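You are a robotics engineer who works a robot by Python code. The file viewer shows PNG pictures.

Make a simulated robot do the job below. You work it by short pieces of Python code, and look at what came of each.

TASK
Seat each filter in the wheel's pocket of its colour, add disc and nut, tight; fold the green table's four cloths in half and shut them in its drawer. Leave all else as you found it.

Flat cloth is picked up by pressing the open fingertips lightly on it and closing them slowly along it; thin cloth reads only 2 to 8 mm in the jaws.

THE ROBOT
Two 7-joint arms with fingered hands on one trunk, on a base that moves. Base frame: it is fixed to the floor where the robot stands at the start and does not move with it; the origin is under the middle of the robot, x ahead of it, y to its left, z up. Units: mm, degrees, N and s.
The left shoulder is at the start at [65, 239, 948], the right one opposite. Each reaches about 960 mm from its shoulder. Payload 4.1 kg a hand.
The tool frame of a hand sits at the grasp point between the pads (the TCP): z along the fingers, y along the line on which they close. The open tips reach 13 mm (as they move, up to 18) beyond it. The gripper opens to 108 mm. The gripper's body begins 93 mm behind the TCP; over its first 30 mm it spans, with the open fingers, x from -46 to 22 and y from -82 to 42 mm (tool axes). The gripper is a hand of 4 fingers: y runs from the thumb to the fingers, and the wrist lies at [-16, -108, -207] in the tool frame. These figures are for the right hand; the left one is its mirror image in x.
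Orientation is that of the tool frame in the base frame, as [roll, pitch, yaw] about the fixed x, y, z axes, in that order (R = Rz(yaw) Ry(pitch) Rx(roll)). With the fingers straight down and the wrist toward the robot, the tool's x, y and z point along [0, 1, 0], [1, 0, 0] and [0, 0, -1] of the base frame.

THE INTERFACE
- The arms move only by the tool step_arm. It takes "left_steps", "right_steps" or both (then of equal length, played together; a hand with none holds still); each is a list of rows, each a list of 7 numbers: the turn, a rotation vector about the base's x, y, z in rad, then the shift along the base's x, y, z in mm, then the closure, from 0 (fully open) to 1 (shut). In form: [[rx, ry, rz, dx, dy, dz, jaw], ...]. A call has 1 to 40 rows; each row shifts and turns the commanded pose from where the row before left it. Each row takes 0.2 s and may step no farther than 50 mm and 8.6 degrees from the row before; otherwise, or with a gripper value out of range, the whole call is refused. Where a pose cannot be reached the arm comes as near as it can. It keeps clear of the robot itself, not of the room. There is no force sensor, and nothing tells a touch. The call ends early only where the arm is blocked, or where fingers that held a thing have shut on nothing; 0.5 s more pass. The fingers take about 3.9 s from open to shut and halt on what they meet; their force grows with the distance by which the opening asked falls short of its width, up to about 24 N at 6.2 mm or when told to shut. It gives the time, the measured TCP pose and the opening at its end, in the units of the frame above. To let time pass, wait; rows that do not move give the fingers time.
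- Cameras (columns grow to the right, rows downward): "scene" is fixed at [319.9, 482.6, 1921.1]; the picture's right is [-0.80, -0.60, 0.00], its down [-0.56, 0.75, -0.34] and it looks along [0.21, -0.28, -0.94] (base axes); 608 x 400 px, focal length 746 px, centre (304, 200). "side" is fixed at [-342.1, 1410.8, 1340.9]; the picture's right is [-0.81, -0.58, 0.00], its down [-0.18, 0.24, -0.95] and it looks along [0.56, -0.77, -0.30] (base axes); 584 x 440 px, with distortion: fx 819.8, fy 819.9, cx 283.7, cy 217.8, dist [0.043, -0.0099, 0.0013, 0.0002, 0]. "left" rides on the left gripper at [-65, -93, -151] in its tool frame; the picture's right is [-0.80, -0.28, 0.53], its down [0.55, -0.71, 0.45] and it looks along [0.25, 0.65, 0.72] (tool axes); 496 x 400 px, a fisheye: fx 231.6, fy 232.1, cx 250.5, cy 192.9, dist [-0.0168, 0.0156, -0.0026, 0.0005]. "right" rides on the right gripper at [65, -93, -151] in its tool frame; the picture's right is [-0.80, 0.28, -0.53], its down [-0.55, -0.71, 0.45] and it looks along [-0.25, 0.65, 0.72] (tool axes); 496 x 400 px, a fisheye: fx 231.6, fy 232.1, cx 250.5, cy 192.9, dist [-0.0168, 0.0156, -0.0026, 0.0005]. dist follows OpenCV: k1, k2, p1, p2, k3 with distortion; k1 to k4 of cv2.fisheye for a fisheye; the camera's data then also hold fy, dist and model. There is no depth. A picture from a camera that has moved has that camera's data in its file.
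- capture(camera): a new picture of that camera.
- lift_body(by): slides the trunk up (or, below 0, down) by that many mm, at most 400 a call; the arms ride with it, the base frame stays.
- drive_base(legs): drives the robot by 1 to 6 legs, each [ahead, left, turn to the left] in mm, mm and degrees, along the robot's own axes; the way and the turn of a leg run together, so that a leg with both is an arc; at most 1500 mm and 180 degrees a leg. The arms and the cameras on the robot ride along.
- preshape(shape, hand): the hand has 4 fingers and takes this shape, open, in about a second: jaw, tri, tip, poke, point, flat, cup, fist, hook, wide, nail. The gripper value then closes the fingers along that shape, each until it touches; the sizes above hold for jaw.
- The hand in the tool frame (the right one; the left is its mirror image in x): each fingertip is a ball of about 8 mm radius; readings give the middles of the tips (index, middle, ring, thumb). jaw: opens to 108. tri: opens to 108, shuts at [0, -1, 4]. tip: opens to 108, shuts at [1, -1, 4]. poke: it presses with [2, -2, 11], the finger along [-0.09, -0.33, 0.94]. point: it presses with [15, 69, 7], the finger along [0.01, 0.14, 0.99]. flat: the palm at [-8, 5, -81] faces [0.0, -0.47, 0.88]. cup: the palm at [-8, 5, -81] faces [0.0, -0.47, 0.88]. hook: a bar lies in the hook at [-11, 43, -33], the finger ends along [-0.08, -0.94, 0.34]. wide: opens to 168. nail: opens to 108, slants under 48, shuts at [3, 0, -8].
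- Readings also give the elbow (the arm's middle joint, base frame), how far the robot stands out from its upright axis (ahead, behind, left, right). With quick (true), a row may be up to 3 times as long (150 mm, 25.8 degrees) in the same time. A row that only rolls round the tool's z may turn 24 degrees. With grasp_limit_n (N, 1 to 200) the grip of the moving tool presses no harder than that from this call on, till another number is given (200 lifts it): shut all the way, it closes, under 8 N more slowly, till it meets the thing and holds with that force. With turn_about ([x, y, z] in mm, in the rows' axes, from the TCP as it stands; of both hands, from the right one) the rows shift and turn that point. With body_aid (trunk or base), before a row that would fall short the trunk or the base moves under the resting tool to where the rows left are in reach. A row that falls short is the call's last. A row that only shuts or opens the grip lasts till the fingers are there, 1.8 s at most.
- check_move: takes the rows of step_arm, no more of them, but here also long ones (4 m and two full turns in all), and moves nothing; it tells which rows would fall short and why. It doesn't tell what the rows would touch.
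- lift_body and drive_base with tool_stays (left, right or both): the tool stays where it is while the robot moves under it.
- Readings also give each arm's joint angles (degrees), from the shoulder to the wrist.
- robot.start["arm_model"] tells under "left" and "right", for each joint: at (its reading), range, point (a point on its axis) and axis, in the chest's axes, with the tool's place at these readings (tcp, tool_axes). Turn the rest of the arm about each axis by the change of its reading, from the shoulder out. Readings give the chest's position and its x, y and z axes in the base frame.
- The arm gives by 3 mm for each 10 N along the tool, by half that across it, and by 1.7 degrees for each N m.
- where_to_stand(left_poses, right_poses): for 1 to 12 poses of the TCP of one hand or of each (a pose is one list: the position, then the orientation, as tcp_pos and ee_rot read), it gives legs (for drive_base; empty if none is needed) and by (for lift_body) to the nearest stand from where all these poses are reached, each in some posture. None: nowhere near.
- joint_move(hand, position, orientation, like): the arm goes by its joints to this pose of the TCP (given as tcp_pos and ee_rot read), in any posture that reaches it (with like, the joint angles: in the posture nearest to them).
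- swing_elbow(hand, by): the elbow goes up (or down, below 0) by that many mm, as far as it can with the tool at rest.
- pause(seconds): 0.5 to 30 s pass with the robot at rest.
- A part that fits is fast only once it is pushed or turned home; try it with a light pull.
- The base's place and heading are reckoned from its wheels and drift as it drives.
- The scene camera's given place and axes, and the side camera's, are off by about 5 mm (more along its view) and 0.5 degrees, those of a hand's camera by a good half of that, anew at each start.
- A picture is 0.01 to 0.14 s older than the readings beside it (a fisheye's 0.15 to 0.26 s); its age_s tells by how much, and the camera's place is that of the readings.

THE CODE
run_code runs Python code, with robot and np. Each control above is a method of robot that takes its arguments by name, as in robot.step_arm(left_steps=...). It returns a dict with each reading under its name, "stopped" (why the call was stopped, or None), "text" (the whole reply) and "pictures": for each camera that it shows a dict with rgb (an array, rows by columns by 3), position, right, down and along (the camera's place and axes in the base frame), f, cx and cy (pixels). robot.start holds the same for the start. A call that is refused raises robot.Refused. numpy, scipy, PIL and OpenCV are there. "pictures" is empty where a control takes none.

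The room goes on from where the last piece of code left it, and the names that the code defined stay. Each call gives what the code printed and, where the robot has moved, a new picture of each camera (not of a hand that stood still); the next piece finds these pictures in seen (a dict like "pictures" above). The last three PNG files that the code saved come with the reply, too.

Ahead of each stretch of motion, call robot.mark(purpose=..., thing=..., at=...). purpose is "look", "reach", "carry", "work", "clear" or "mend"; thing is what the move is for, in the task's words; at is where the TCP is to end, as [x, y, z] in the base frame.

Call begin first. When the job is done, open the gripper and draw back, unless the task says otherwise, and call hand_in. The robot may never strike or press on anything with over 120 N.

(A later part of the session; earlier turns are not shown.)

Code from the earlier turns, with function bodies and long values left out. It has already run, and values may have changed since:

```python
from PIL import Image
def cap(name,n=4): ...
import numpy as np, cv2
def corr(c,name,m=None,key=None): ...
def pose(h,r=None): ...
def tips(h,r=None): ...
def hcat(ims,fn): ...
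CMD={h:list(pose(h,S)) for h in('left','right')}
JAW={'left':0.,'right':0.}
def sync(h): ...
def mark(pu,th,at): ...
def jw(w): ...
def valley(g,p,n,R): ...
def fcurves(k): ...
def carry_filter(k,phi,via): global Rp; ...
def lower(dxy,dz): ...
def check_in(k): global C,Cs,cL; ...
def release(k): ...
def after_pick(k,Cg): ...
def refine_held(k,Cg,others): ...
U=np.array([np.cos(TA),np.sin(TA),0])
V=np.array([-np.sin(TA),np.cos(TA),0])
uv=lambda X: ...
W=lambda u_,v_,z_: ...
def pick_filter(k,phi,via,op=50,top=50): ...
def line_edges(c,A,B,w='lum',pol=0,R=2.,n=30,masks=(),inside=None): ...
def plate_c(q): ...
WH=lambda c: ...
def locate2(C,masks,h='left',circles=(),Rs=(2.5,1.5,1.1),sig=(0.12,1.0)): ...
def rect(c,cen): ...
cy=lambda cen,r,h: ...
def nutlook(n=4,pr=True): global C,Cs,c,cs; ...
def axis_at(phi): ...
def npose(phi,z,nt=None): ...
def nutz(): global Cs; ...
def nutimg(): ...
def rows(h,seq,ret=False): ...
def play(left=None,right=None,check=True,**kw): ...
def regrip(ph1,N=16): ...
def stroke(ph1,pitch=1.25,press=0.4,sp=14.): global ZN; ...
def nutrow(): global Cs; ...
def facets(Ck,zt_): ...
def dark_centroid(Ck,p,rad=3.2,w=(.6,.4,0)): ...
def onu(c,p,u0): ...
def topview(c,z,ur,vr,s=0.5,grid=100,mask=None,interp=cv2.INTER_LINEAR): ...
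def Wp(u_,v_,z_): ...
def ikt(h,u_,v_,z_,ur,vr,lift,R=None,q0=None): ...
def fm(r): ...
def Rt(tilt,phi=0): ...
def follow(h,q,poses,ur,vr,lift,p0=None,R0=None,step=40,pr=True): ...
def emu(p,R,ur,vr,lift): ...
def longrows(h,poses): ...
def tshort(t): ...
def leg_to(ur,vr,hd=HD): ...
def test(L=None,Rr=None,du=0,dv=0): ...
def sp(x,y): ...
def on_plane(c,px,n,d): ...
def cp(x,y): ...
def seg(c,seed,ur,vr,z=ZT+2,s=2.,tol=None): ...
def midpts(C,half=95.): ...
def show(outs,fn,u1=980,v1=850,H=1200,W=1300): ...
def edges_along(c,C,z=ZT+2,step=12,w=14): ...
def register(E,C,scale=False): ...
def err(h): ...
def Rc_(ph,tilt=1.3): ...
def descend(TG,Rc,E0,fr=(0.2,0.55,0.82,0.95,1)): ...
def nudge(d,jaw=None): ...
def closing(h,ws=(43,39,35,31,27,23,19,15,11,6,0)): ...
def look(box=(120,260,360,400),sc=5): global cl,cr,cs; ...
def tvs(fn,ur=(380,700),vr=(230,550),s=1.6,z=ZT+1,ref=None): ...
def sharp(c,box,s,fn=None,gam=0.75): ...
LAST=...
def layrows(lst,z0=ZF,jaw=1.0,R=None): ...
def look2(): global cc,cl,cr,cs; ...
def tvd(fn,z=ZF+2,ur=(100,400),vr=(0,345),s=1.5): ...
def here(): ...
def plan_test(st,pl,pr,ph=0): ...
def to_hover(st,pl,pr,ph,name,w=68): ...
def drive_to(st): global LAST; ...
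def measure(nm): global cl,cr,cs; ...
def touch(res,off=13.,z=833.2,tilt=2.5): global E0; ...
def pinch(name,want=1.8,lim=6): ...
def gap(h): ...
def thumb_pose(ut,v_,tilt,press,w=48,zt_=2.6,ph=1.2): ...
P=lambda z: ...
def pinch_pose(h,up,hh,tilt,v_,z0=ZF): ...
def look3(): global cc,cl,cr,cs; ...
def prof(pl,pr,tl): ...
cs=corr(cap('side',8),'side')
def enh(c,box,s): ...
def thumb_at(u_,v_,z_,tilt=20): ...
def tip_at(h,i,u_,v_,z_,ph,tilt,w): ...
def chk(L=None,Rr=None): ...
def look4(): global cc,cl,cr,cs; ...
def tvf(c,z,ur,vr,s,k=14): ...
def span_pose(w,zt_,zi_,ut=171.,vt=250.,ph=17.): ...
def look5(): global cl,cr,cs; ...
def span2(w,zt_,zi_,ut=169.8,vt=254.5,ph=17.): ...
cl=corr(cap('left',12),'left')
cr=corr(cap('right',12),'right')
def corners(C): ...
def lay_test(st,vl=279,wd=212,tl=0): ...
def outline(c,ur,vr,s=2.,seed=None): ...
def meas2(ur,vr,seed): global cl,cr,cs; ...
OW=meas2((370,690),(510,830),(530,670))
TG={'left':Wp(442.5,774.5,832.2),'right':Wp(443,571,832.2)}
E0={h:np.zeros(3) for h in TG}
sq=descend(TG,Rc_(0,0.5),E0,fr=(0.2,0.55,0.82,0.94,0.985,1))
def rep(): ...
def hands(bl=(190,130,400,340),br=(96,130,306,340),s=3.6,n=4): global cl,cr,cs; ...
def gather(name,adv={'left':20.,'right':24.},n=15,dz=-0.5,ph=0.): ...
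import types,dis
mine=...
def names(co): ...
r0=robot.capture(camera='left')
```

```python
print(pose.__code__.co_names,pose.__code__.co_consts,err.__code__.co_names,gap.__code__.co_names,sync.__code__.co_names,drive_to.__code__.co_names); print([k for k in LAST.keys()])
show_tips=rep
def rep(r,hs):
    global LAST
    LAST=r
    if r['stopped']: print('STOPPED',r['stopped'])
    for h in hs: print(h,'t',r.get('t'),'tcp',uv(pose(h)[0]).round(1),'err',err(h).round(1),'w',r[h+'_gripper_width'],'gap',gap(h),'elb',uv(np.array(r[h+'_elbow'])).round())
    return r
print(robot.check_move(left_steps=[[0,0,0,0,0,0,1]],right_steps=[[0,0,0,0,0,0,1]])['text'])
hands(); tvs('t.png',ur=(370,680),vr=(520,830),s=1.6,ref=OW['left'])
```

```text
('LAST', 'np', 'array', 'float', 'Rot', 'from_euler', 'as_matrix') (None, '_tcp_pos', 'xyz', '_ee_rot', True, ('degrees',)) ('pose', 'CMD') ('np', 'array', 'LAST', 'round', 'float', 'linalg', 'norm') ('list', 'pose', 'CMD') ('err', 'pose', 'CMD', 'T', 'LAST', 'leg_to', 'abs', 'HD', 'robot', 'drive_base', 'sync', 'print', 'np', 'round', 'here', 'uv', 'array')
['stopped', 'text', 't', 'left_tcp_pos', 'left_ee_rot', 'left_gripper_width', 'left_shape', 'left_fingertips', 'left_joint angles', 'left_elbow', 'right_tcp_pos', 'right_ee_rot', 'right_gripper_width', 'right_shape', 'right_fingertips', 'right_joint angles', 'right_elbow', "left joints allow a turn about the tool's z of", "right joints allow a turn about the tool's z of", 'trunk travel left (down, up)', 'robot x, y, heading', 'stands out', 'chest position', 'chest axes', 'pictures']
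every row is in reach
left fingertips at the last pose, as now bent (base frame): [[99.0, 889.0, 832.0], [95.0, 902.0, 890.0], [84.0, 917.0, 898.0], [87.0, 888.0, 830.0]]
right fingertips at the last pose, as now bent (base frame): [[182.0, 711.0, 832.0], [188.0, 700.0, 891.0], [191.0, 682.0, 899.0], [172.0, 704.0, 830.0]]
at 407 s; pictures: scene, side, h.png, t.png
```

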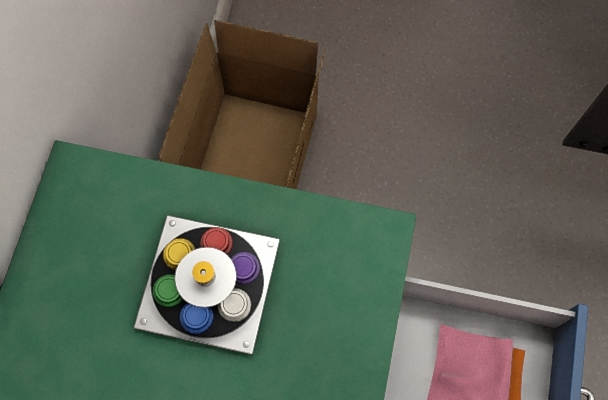

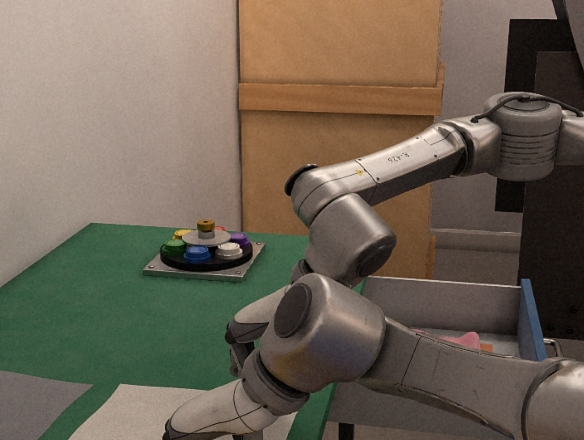

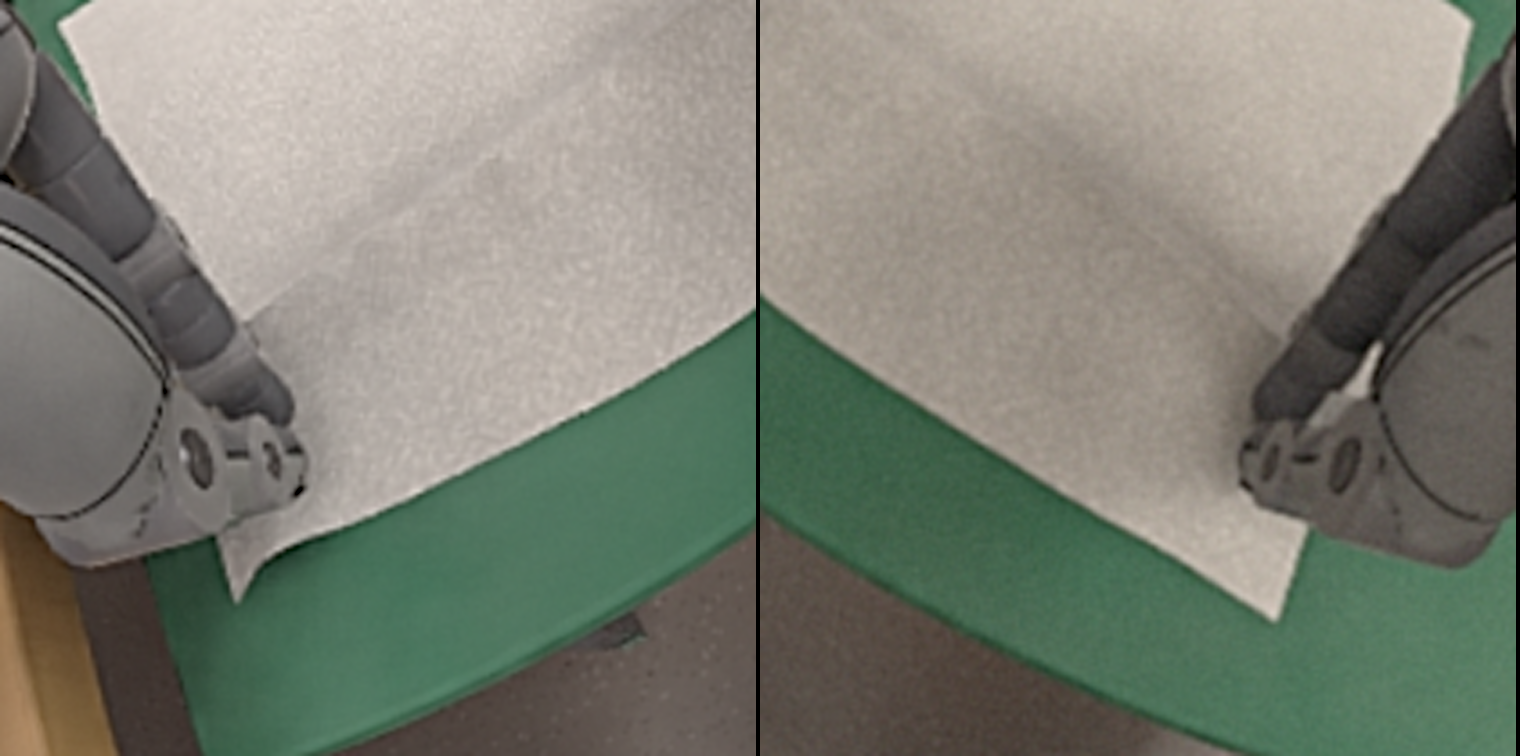

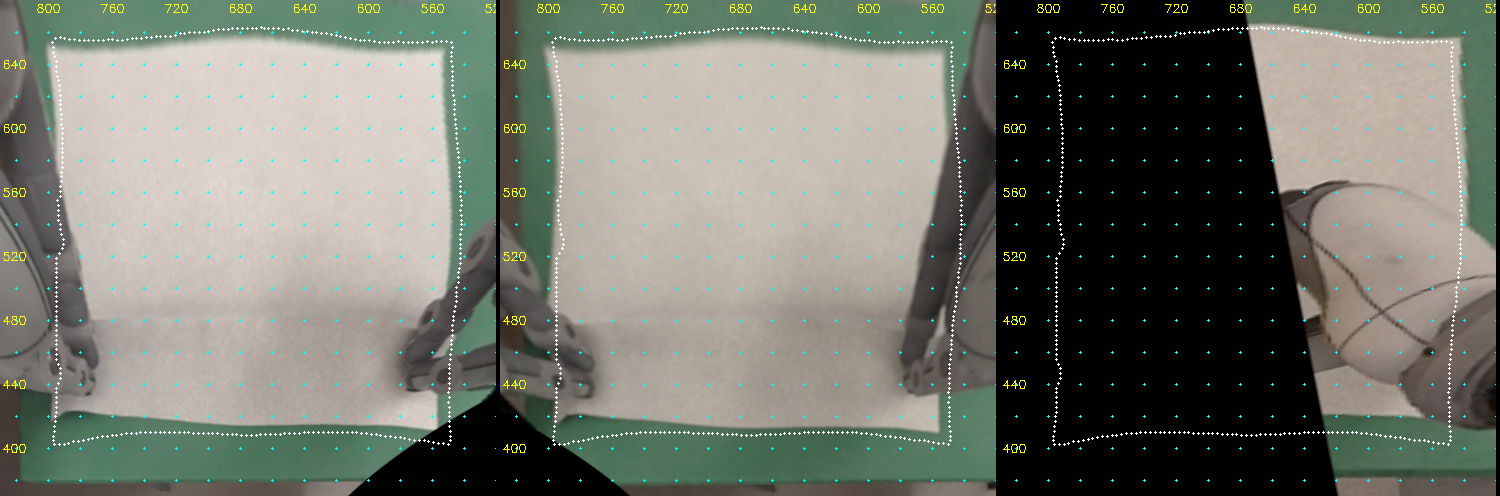

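```python
mark('mend','white cloth',Wp(462,776,846))
du_l=(U*1).tolist()
Lr=[[0,0,0,0,0,5,1.0],[0,0,0,0,0,7,jw(20)],[0,0,0,*(5*U[:2]),5,jw(36)],[0,0,0,*(6*U[:2]),0,jw(50)]]
Rr_=[[0,0,0,0,0,5,1.0],[0,0,0,0,0,7,jw(22)],[0,0,0,*(3*U[:2]),5,jw(40)],[0,0,0,*(3*U[:2]),0,jw(58)]]
r=robot.step_arm(left_steps=Lr,right_steps=Rr_); rep(r,['left','right']); sync('left'); sync('right'); JAW['left']=jw(50); JAW['right']=jw(58)
show_tips(); hands(); OW2=meas2((370,690),(510,830),(560,670))
Image.fromarray(sharp(cs,(60,360,340,440),5)).save('s.png')
```

```text
left t 408.4 tcp [468.3 776.7 850.4] err [ 4.4  4.3 18.7] w 25.3 gap 41.0 elb [  69.  983. 1093.]
right t 408.4 tcp [465.8 574.1 849.9] err [-2.3  2.4 18.2] w 25.7 gap 43.9 elb [ 157.  293. 1123.]
left [0.2, 19.8, 4.2] [1.3, -21.2, 3.0] tcp [468.3 776.7 850.4] err [0. 0. 0.] I [488.1 776.9 846.4] T [447.1 778.  847.2] gap 41.0
right [0.1, 21.3, 4.2] [-1.2, -22.5, 2.1] tcp [465.8 574.1 849.9] err [0. 0. 0.] I [487.1 574.3 845.7] T [443.3 572.8 847.8] gap 43.9
left {('near', 'right'): array([419., 557.]), ('far', 'right'): array([649.5, 553.5]), ('far', 'left'): array([650.5, 800.5]), ('near', 'left'): array([417., 799.])}
right {('near', 'right'): array([409.5, 556.5]), ('far', 'right'): array([648. , 553.5]), ('far', 'left'): array([648.5, 801. ]), ('near', 'left'): array([415., 797.])}
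at 409 s; pictures: scene, right, left, side, h.png, t.png, s.png
```

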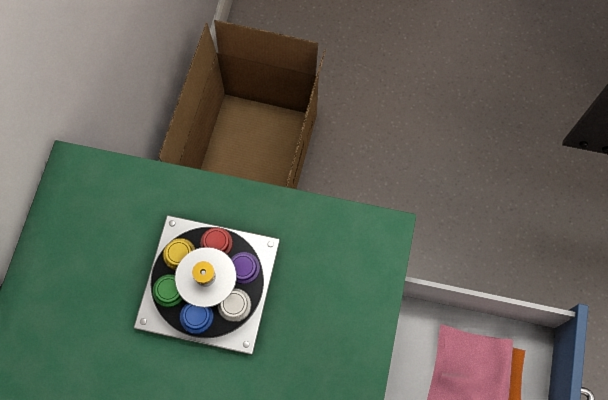

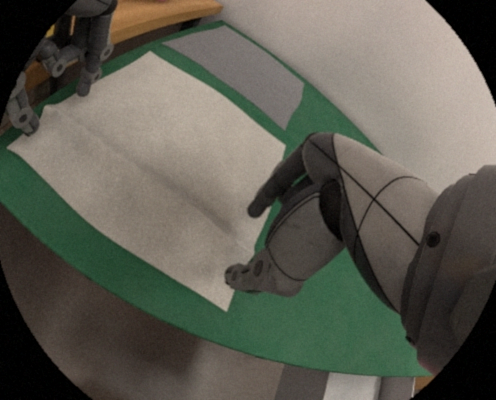

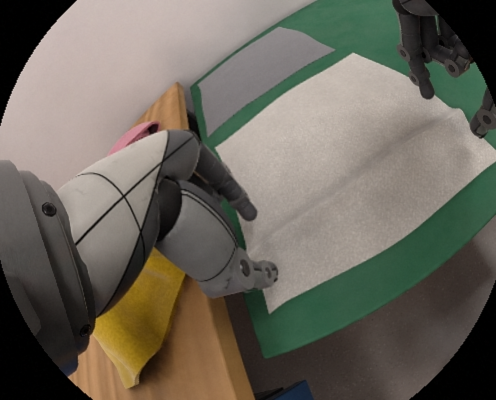

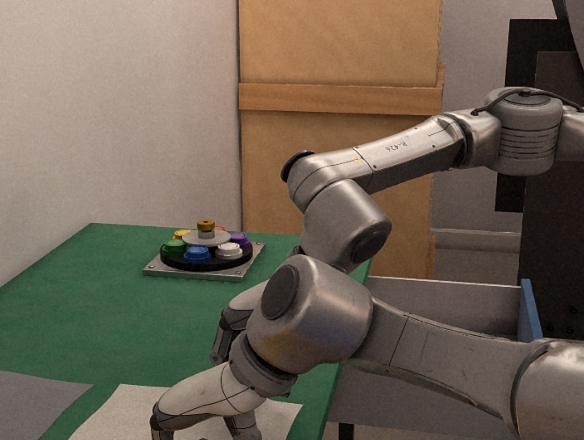

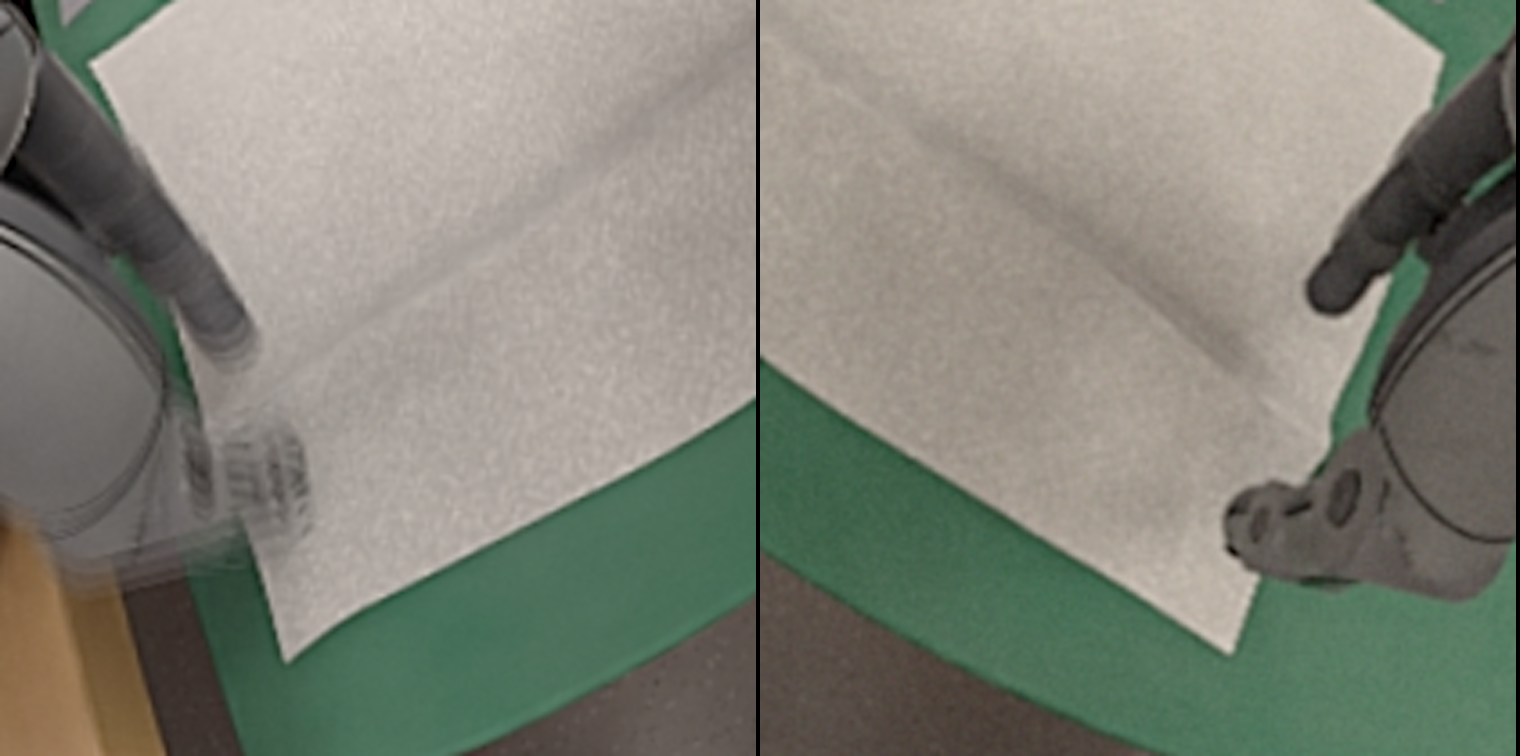

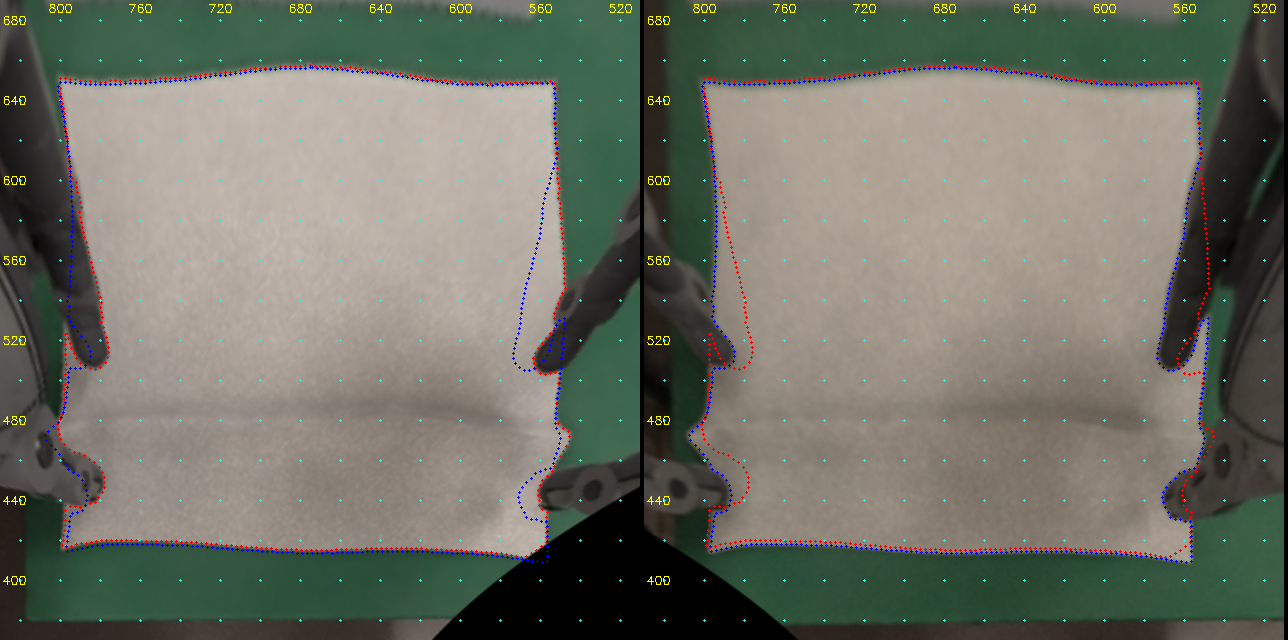

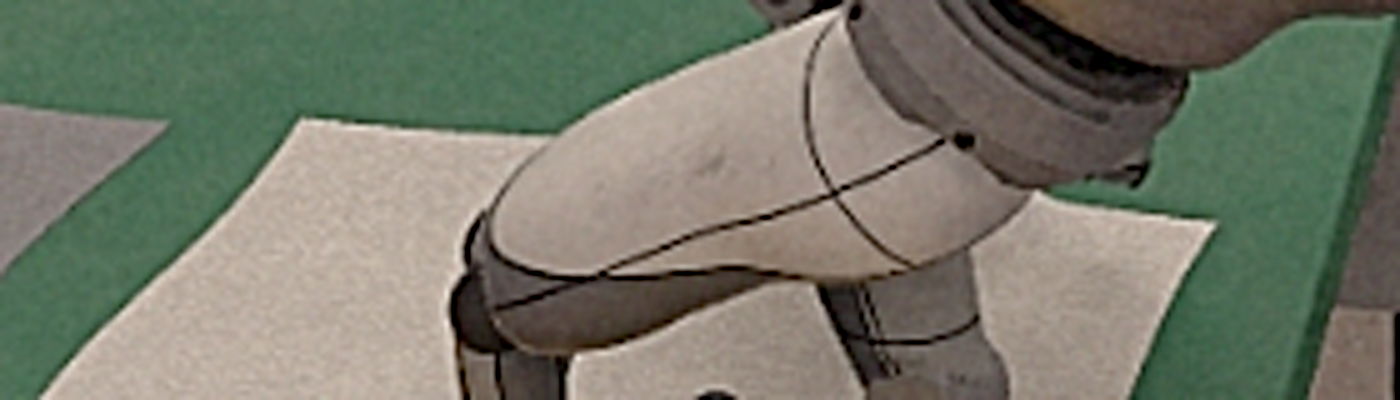

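```python
Rg=Rc_(0,-0.4)
sq={'left':[(Wp(465,776,841),Rg,jw(50)),(Wp(463,776,835),Rg,jw(50)),(Wp(463,776,832.4),Rg,jw(50)),(Wp(463,776,831.6),Rg,jw(50))],
    'right':[(Wp(462,575,841),Rg,jw(58)),(Wp(460,575,835),Rg,jw(58)),(Wp(460,575,832.4),Rg,jw(58)),(Wp(460,575,831.8),Rg,jw(58))]}
mark('mend','white cloth',sq['left'][-1][0])
play(**sq); show_tips()
sq={'left':[(Wp(463-d,776,831.6),Rg,jw(w)) for d,w in ((0.5,46.5),(1,43),(2,39.5),(3,36),(4,32.5))],
    'right':[(Wp(460-d,575,831.8),Rg,jw(w)) for d,w in ((0.5,53.5),(1,49),(1.5,44.5),(2,40),(2.5,35.5))]}
play(**sq,check=False); show_tips(); hands(); tvs('t.png',ur=(370,680),vr=(520,830),s=1.6,ref=OW2['right'])
```

```text
left t 410.0 tcp [463.  775.9 833. ] err [ 0.  -0.1  1.4] w 48.8 gap 65.7 elb [  69.  983. 1083.]
right t 410.0 tcp [459.7 574.5 833. ] err [-0.1 -0.6  1.2] w 56.1 gap 74.5 elb [ 158.  294. 1115.]
left [-0.1, 32.6, 4.6] [2.7, -33.0, 2.6] tcp [463.  775.9 833. ] err [ 0.  -0.1  1.4] I [495.5 775.7 828.2] T [430.  778.5 830.6] gap 65.7
right [-0.3, 36.7, 4.1] [-4.0, -37.7, 3.5] tcp [459.7 574.5 833. ] err [-0.1 -0.6  1.2] I [496.4 574.3 828.7] T [422.  570.4 829.7] gap 74.5
left t 412.0 tcp [458.4 775.5 833.1] err [-0.3 -0.7  1.5] w 33.4 gap 48.0 elb [  67.  986. 1083.]
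right t 412.0 tcp [457.3 574.3 832.5] err [ 0.1 -0.8  0.7] w 35.2 gap 44.9 elb [ 158.  292. 1116.]
left [0.1, 24.0, 4.2] [1.0, -24.0, 3.1] tcp [458.4 775.5 833.1] err [-0.3 -0.7  1.5] I [482.4 775.5 828.8] T [434.4 776.5 830.1] gap 48.0
right [0.8, 23.2, 2.8] [-1.2, -21.6, 1.6] tcp [457.3 574.3 832.5] err [ 0.1 -0.8  0.7] I [480.5 575.1 829.6] T [435.7 573.  831. ] gap 44.9
at 412 s; pictures: scene, right, left, side, h.png, t.png
```

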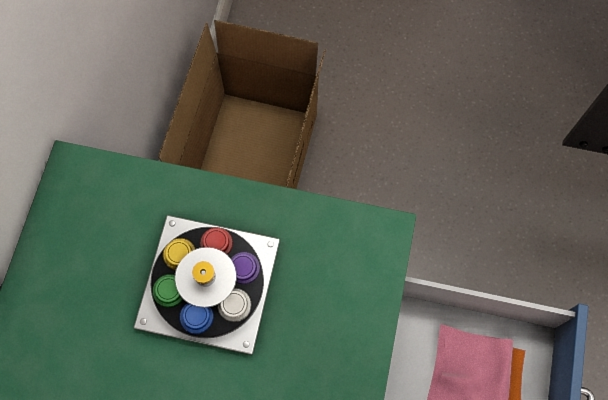

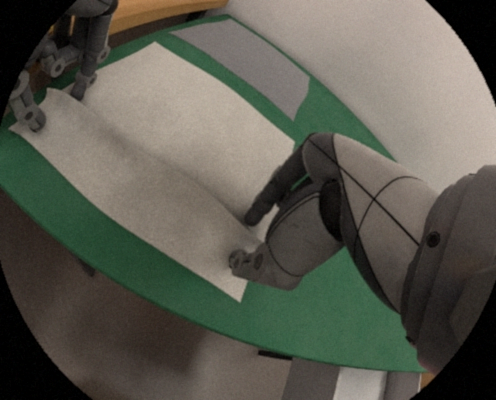

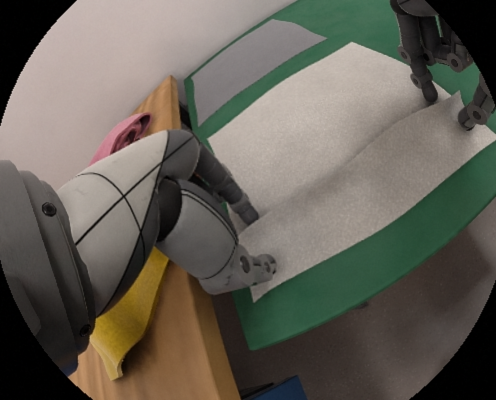

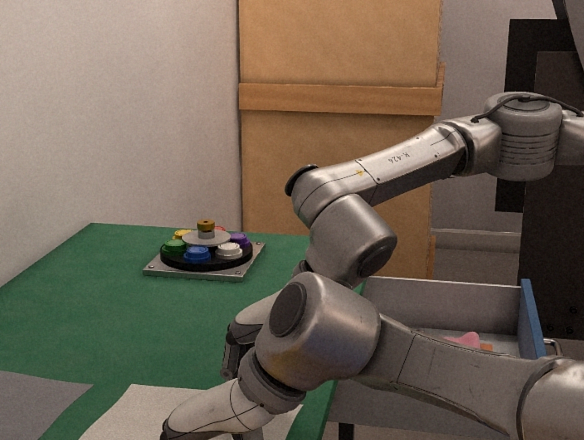

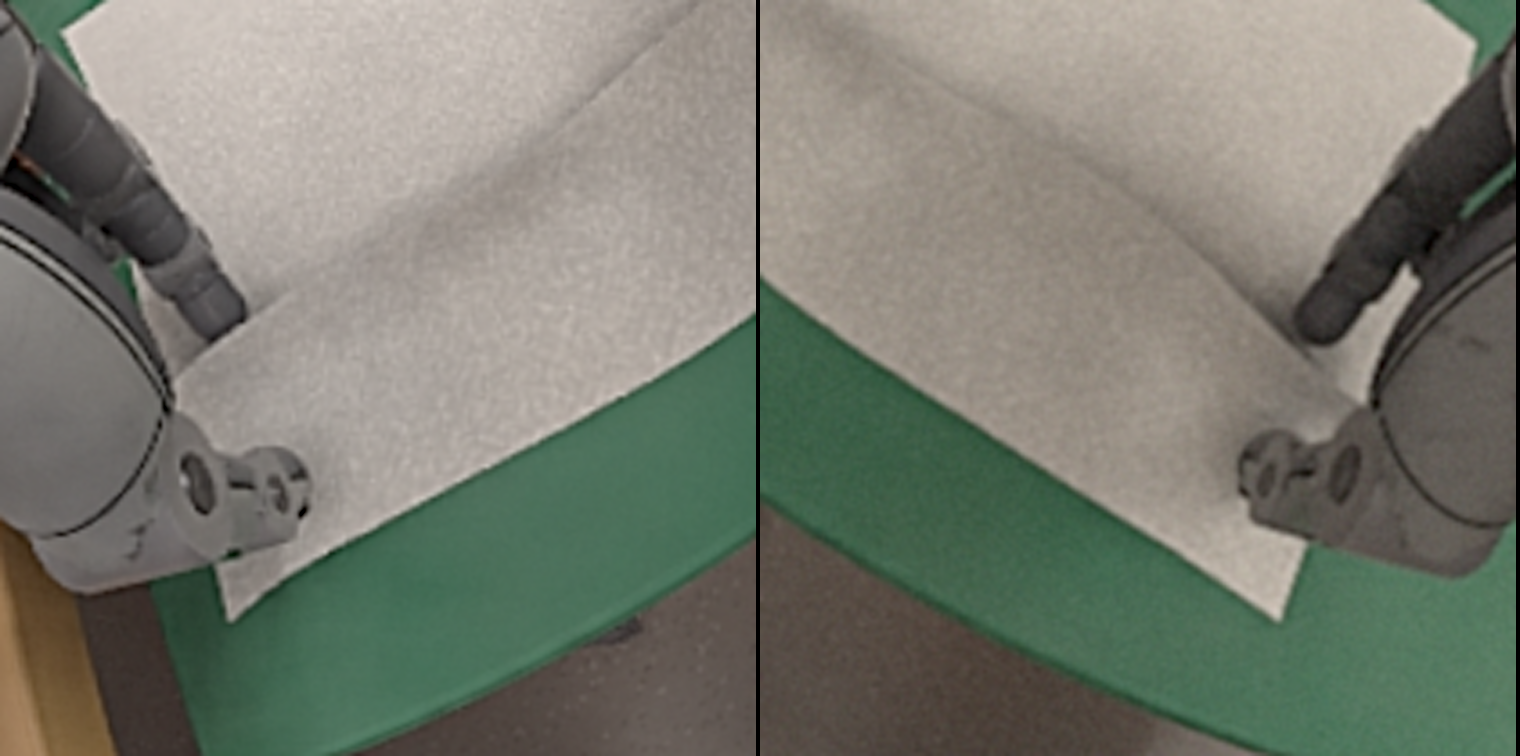

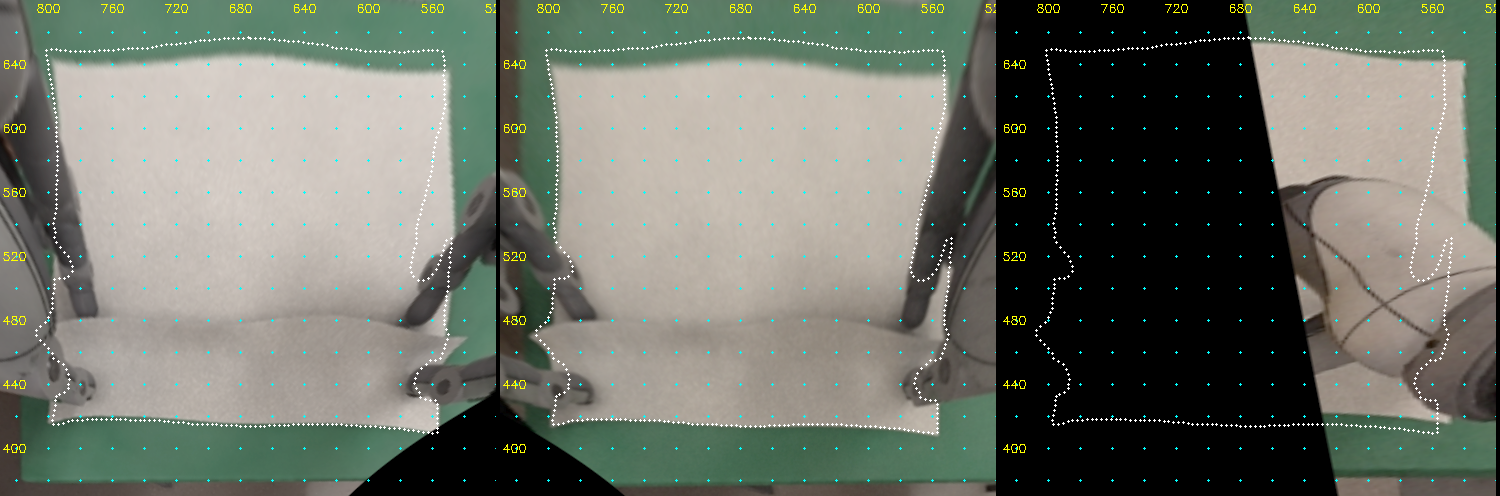

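```python
Rg=Rc_(0,0.3)
sq={'left':[(Wp(459-d,776,831.6),Rg,jw(w)) for d,w in ((1.8,29),(3.6,25.5),(5.4,22),(7.2,18.5),(9,15))],
    'right':[(Wp(457.5-d,575,831.3),Rg,jw(w)) for d,w in ((1.7,31),(3.4,27),(5.1,23),(6.8,19),(8.5,15))]}
mark('work','white cloth',sq['left'][-1][0])
play(**sq,check=False); show_tips(); hands(); tvs('t.png',ur=(370,680),vr=(520,830),s=1.6,ref=OW2['right'])
```

```text
left t 413.6 tcp [449.8 776.1 831.9] err [-0.2  0.   0.3] w 21.3 gap 27.5 elb [  62.  993. 1082.]
right t 413.6 tcp [448.5 574.7 832.3] err [-0.3 -0.4  1. ] w 22.7 gap 28.1 elb [ 157.  286. 1120.]
left [-1.8, 14.1, 2.9] [0.2, -13.3, 2.0] tcp [449.8 776.1 831.9] err [-0.2  0.   0.3] I [464.  774.3 829.1] T [436.6 776.3 829.8] gap 27.5
right [1.4, 15.4, 3.2] [-0.3, -12.6, 1.6] tcp [448.5 574.7 832.3] err [-0.3 -0.4  1. ] I [464.  576.2 829.2] T [436.  574.4 830.6] gap 28.1
at 414 s; pictures: scene, right, left, side, h.png, t.png
```

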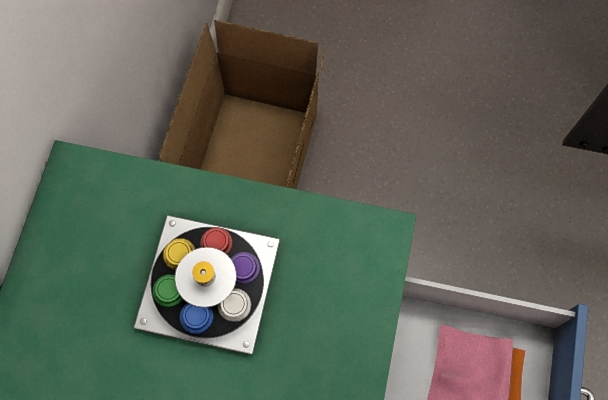

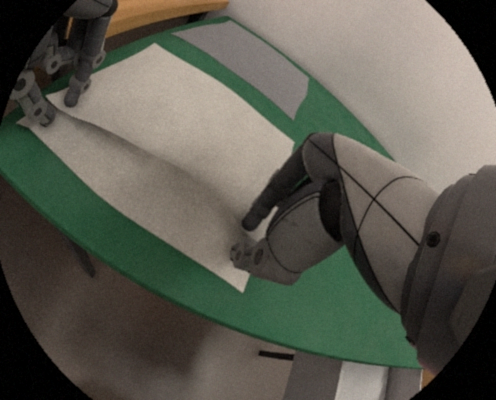

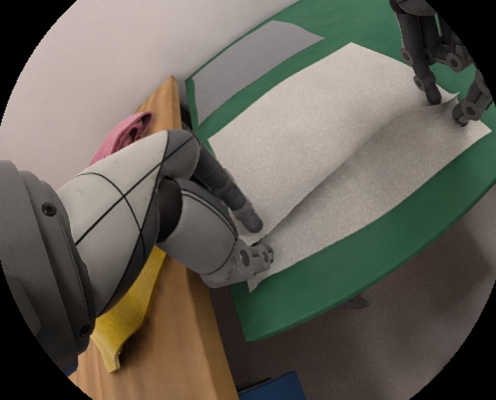

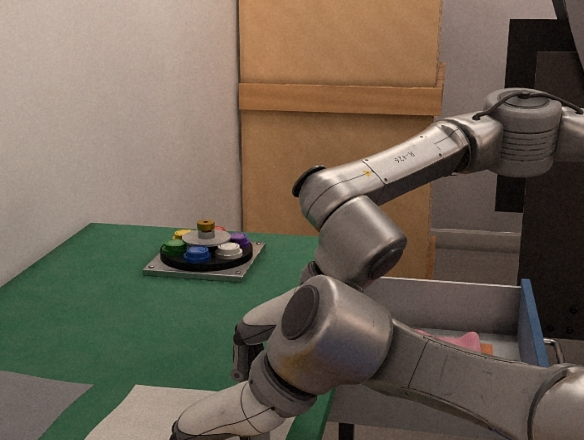

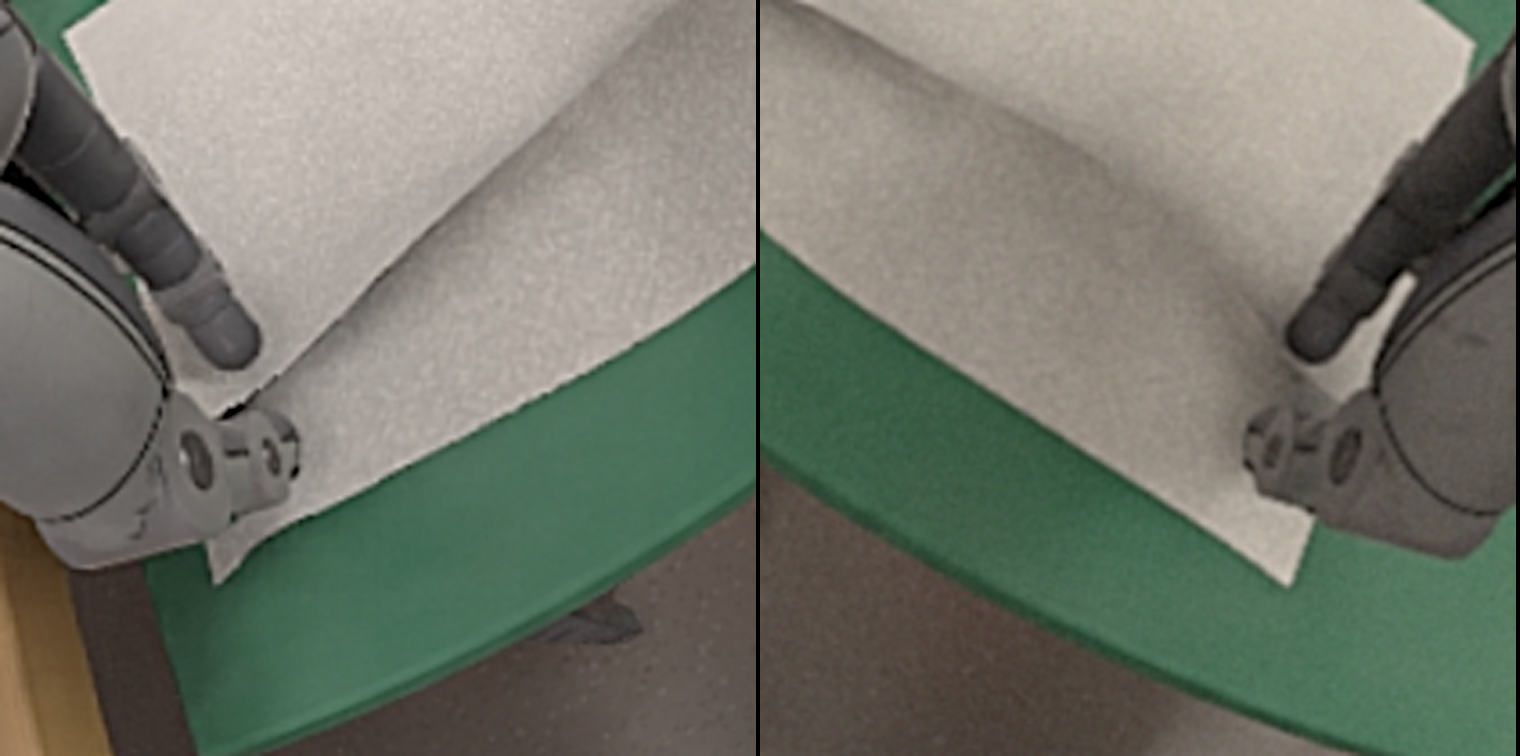

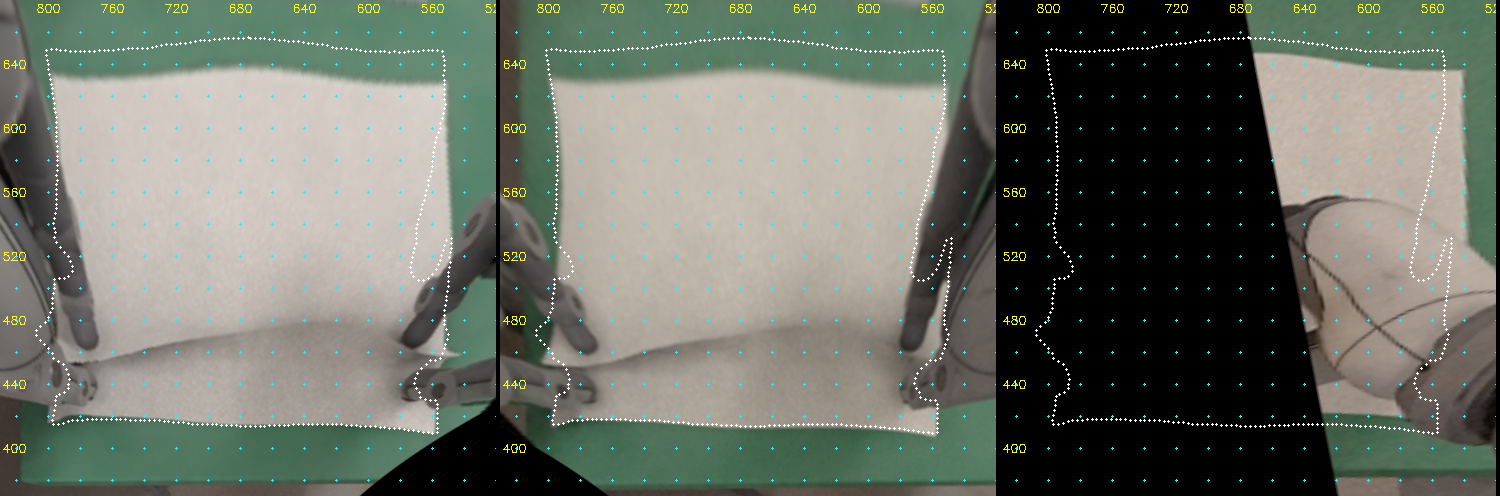

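```python
pl,pr=CMD['left'][0].copy(),CMD['right'][0].copy()
sq={'left':[(pl+U*d,Rg,1.0) for d in (2,4,5.5,6,6.1)],'right':[(pr+U*d,Rg,1.0) for d in (1,2,3,3.1,3.2)]}
play(**sq,check=False,grasp_limit_n=5)
if LAST['stopped']: sync('left'); sync('right')
show_tips(); hands()
```

```text
left t 415.1 tcp [454.  775.4 832.5] err [-1.7 -1.4  0.9] w 11.9 gap 18.7 elb [  65.  988. 1082.]
right t 415.1 tcp [451.  575.  832.4] err [-1.1 -0.5  1.1] w 14.3 gap 19.2 elb [ 158.  289. 1118.]
left [-2.2, 5.6, 2.4] [0.0, -13.0, 2.7] tcp [454.  775.4 832.5] err [-1.7 -1.4  0.9] I [459.6 773.2 830.1] T [441.  775.5 829.8] gap 18.7
right [1.2, 10.5, 3.3] [1.5, -8.6, 1.4] tcp [451.  575.  832.4] err [-1.1 -0.5  1.1] I [461.5 576.2 829.2] T [442.4 576.5 831. ] gap 19.2
at 415 s; pictures: scene, right, left, side, h.png
```

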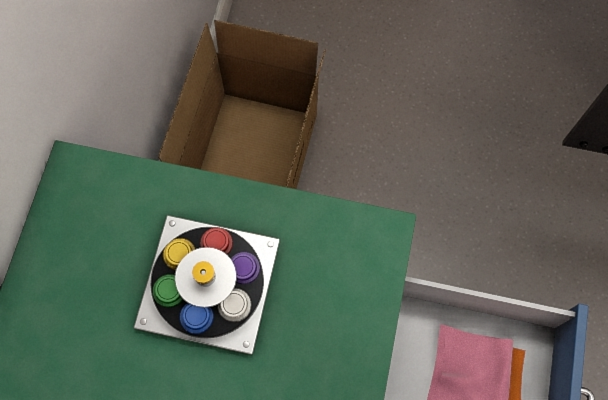

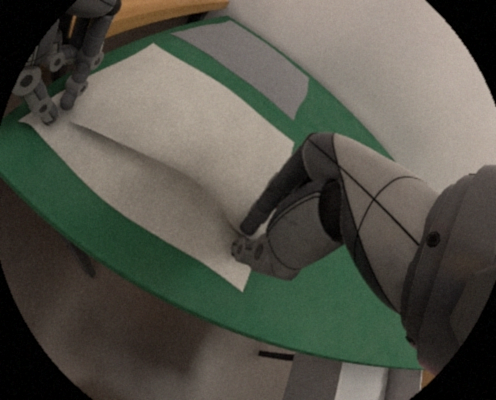

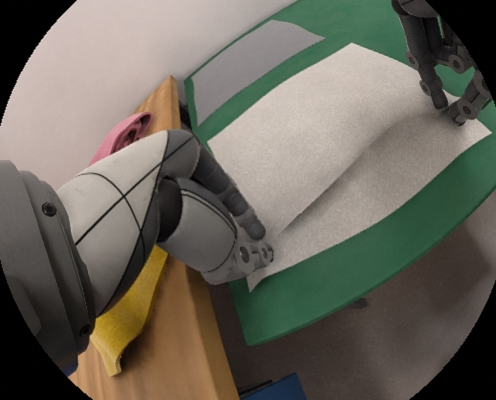

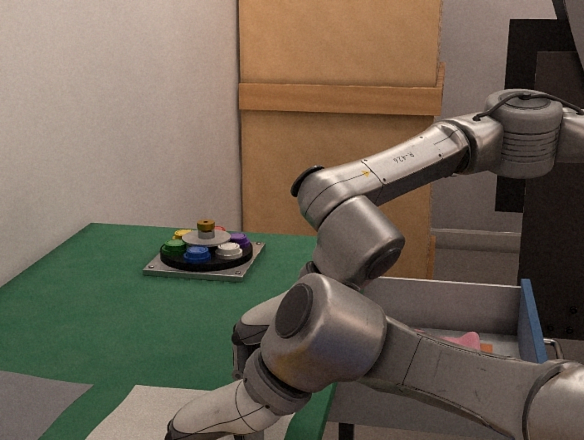

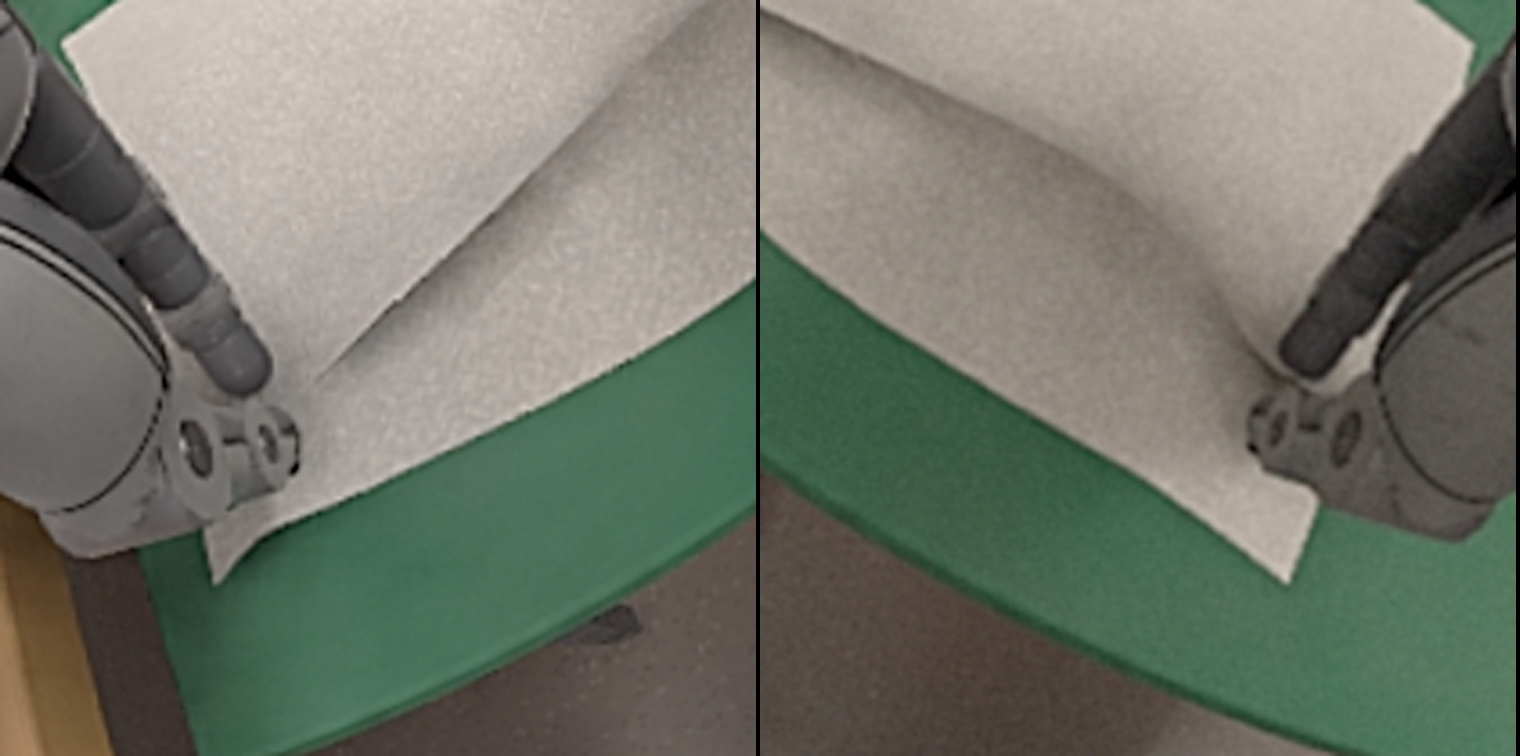

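```python
pl,pr=CMD['left'][0].copy(),CMD['right'][0].copy(); Zv=np.array([0,0,1.])
sq={'left':[(pl+Zv*d,Rg,1.0) for d in (1,1.8,2.6,3.4,4.2)],'right':[(pr+Zv*d,Rg,1.0) for d in (1,1.8,2.6,3.4,4.2)]}
play(**sq,check=False)
if LAST['stopped']: sync('left'); sync('right')
show_tips(); hands()
```

```text
STOPPED stopped in row 5 (left hand): the held thing left the tool; the commanded pose is now the measured one
left t 416.7 tcp [456.  775.6 835. ] err [ 0.  -0.5 -0.8] w 0.0 gap 13.0 elb [  65.  990. 1083.]
right t 416.7 tcp [452.2 574.8 835.1] err [ 0.1 -0.2 -0.4] w 9.5 gap 15.8 elb [ 158.  288. 1121.]
left [-2.5, 5.8, 4.8] [-0.9, -7.1, 4.7] tcp [456.  775.6 835. ] err [0. 0. 0.] I [461.8 773.1 830.2] T [448.9 774.7 830.3] gap 13.0
right [1.9, 8.5, 3.1] [1.3, -7.2, 1.8] tcp [452.2 574.8 835.1] err [0. 0. 0.] I [460.7 576.7 832.1] T [445.  576.1 833.2] gap 15.8
at 418 s; pictures: scene, right, left, side, h.png
```

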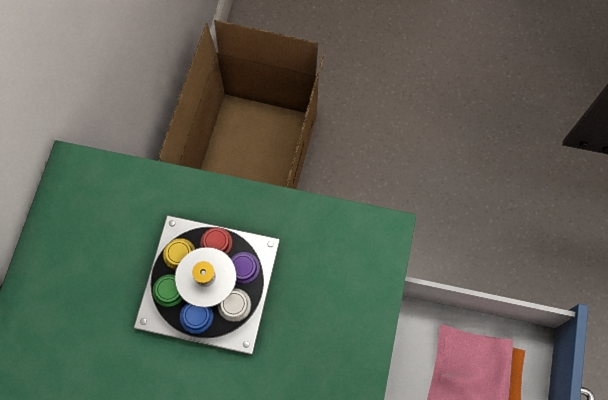

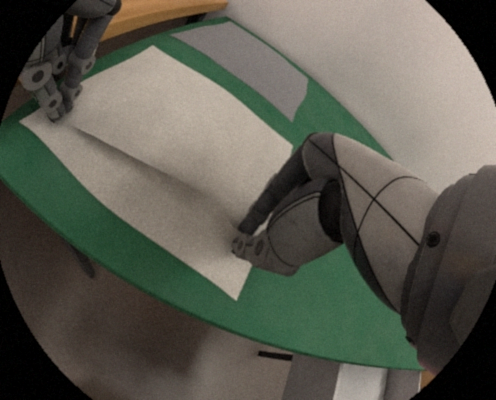

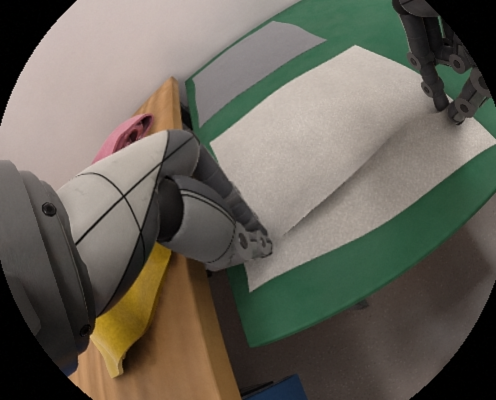

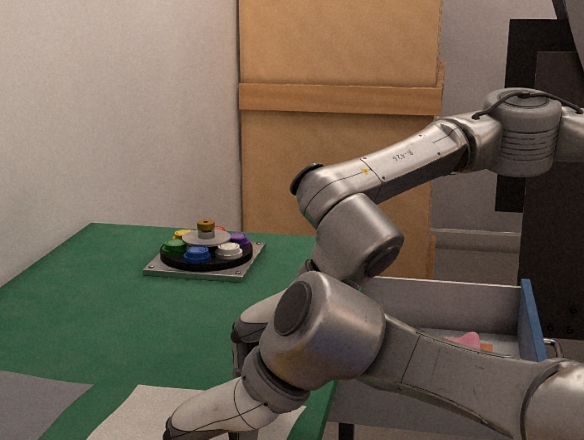

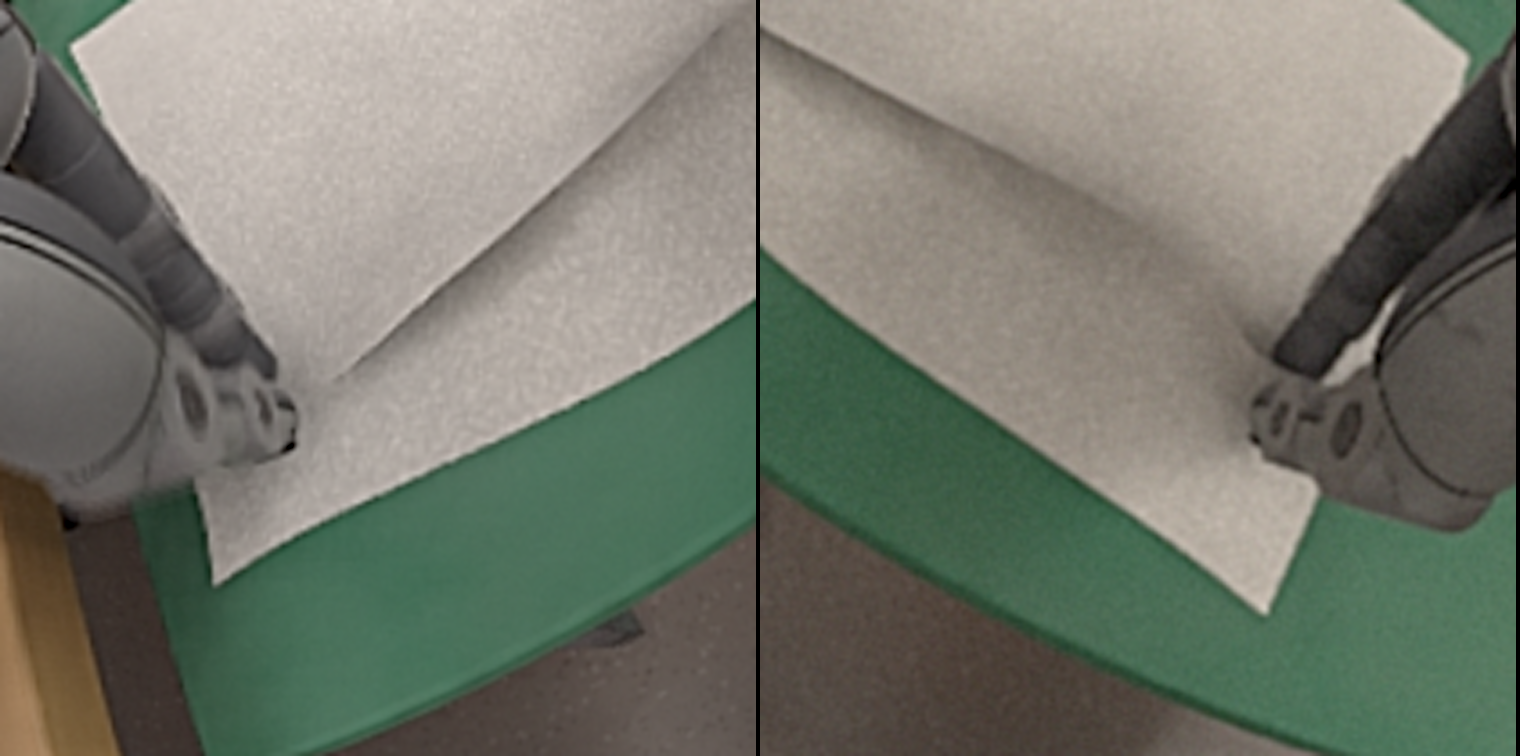

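```python
pl,pr=CMD['left'][0].copy(),CMD['right'][0].copy()
mark('mend','white cloth',pl+Zv*18)
sq={'left':[(pl+Zv*d,Rg,j) for d,j in ((5,1.0),(10,jw(12)),(14,jw(24)),(17,jw(36)),(19,jw(36)),(20,jw(36)),(20.5,jw(36)))],'right':[(pr+Zv*d,Rg,1.0) for d in (2,5,8,11,14,17,19)]}
play(**sq,check=False)
if LAST['stopped']: sync('left'); sync('right')
show_tips(); hands(); tvs('t.png',ur=(370,680),vr=(520,830),s=1.6,ref=OW2['right'])
Image.fromarray(sharp(cr,(0,70,130,200),7)).save('a.png')
```

```text
left t 419.7 tcp [456.  775.6 855.8] err [0.  0.  0.3] w 33.9 gap 52.3 elb [  64.  991. 1094.]
right t 419.7 tcp [452.4 574.6 854.6] err [ 0.3 -0.1  0.5] w 10.6 gap 15.8 elb [ 157.  286. 1131.]
left [0.3, 26.6, 4.9] [2.0, -25.6, 2.6] tcp [456.  775.6 855.8] err [0.  0.  0.3] I [482.6 775.8 851. ] T [430.4 777.6 853.1] gap 52.3
right [1.9, 8.5, 3.1] [1.3, -7.2, 1.8] tcp [452.4 574.6 854.6] err [ 0.3 -0.1  0.5] I [460.9 576.5 851.6] T [445.2 575.8 852.7] gap 15.8
at 421 s; pictures: scene, right, left, side, h.png, t.png, a.png
```

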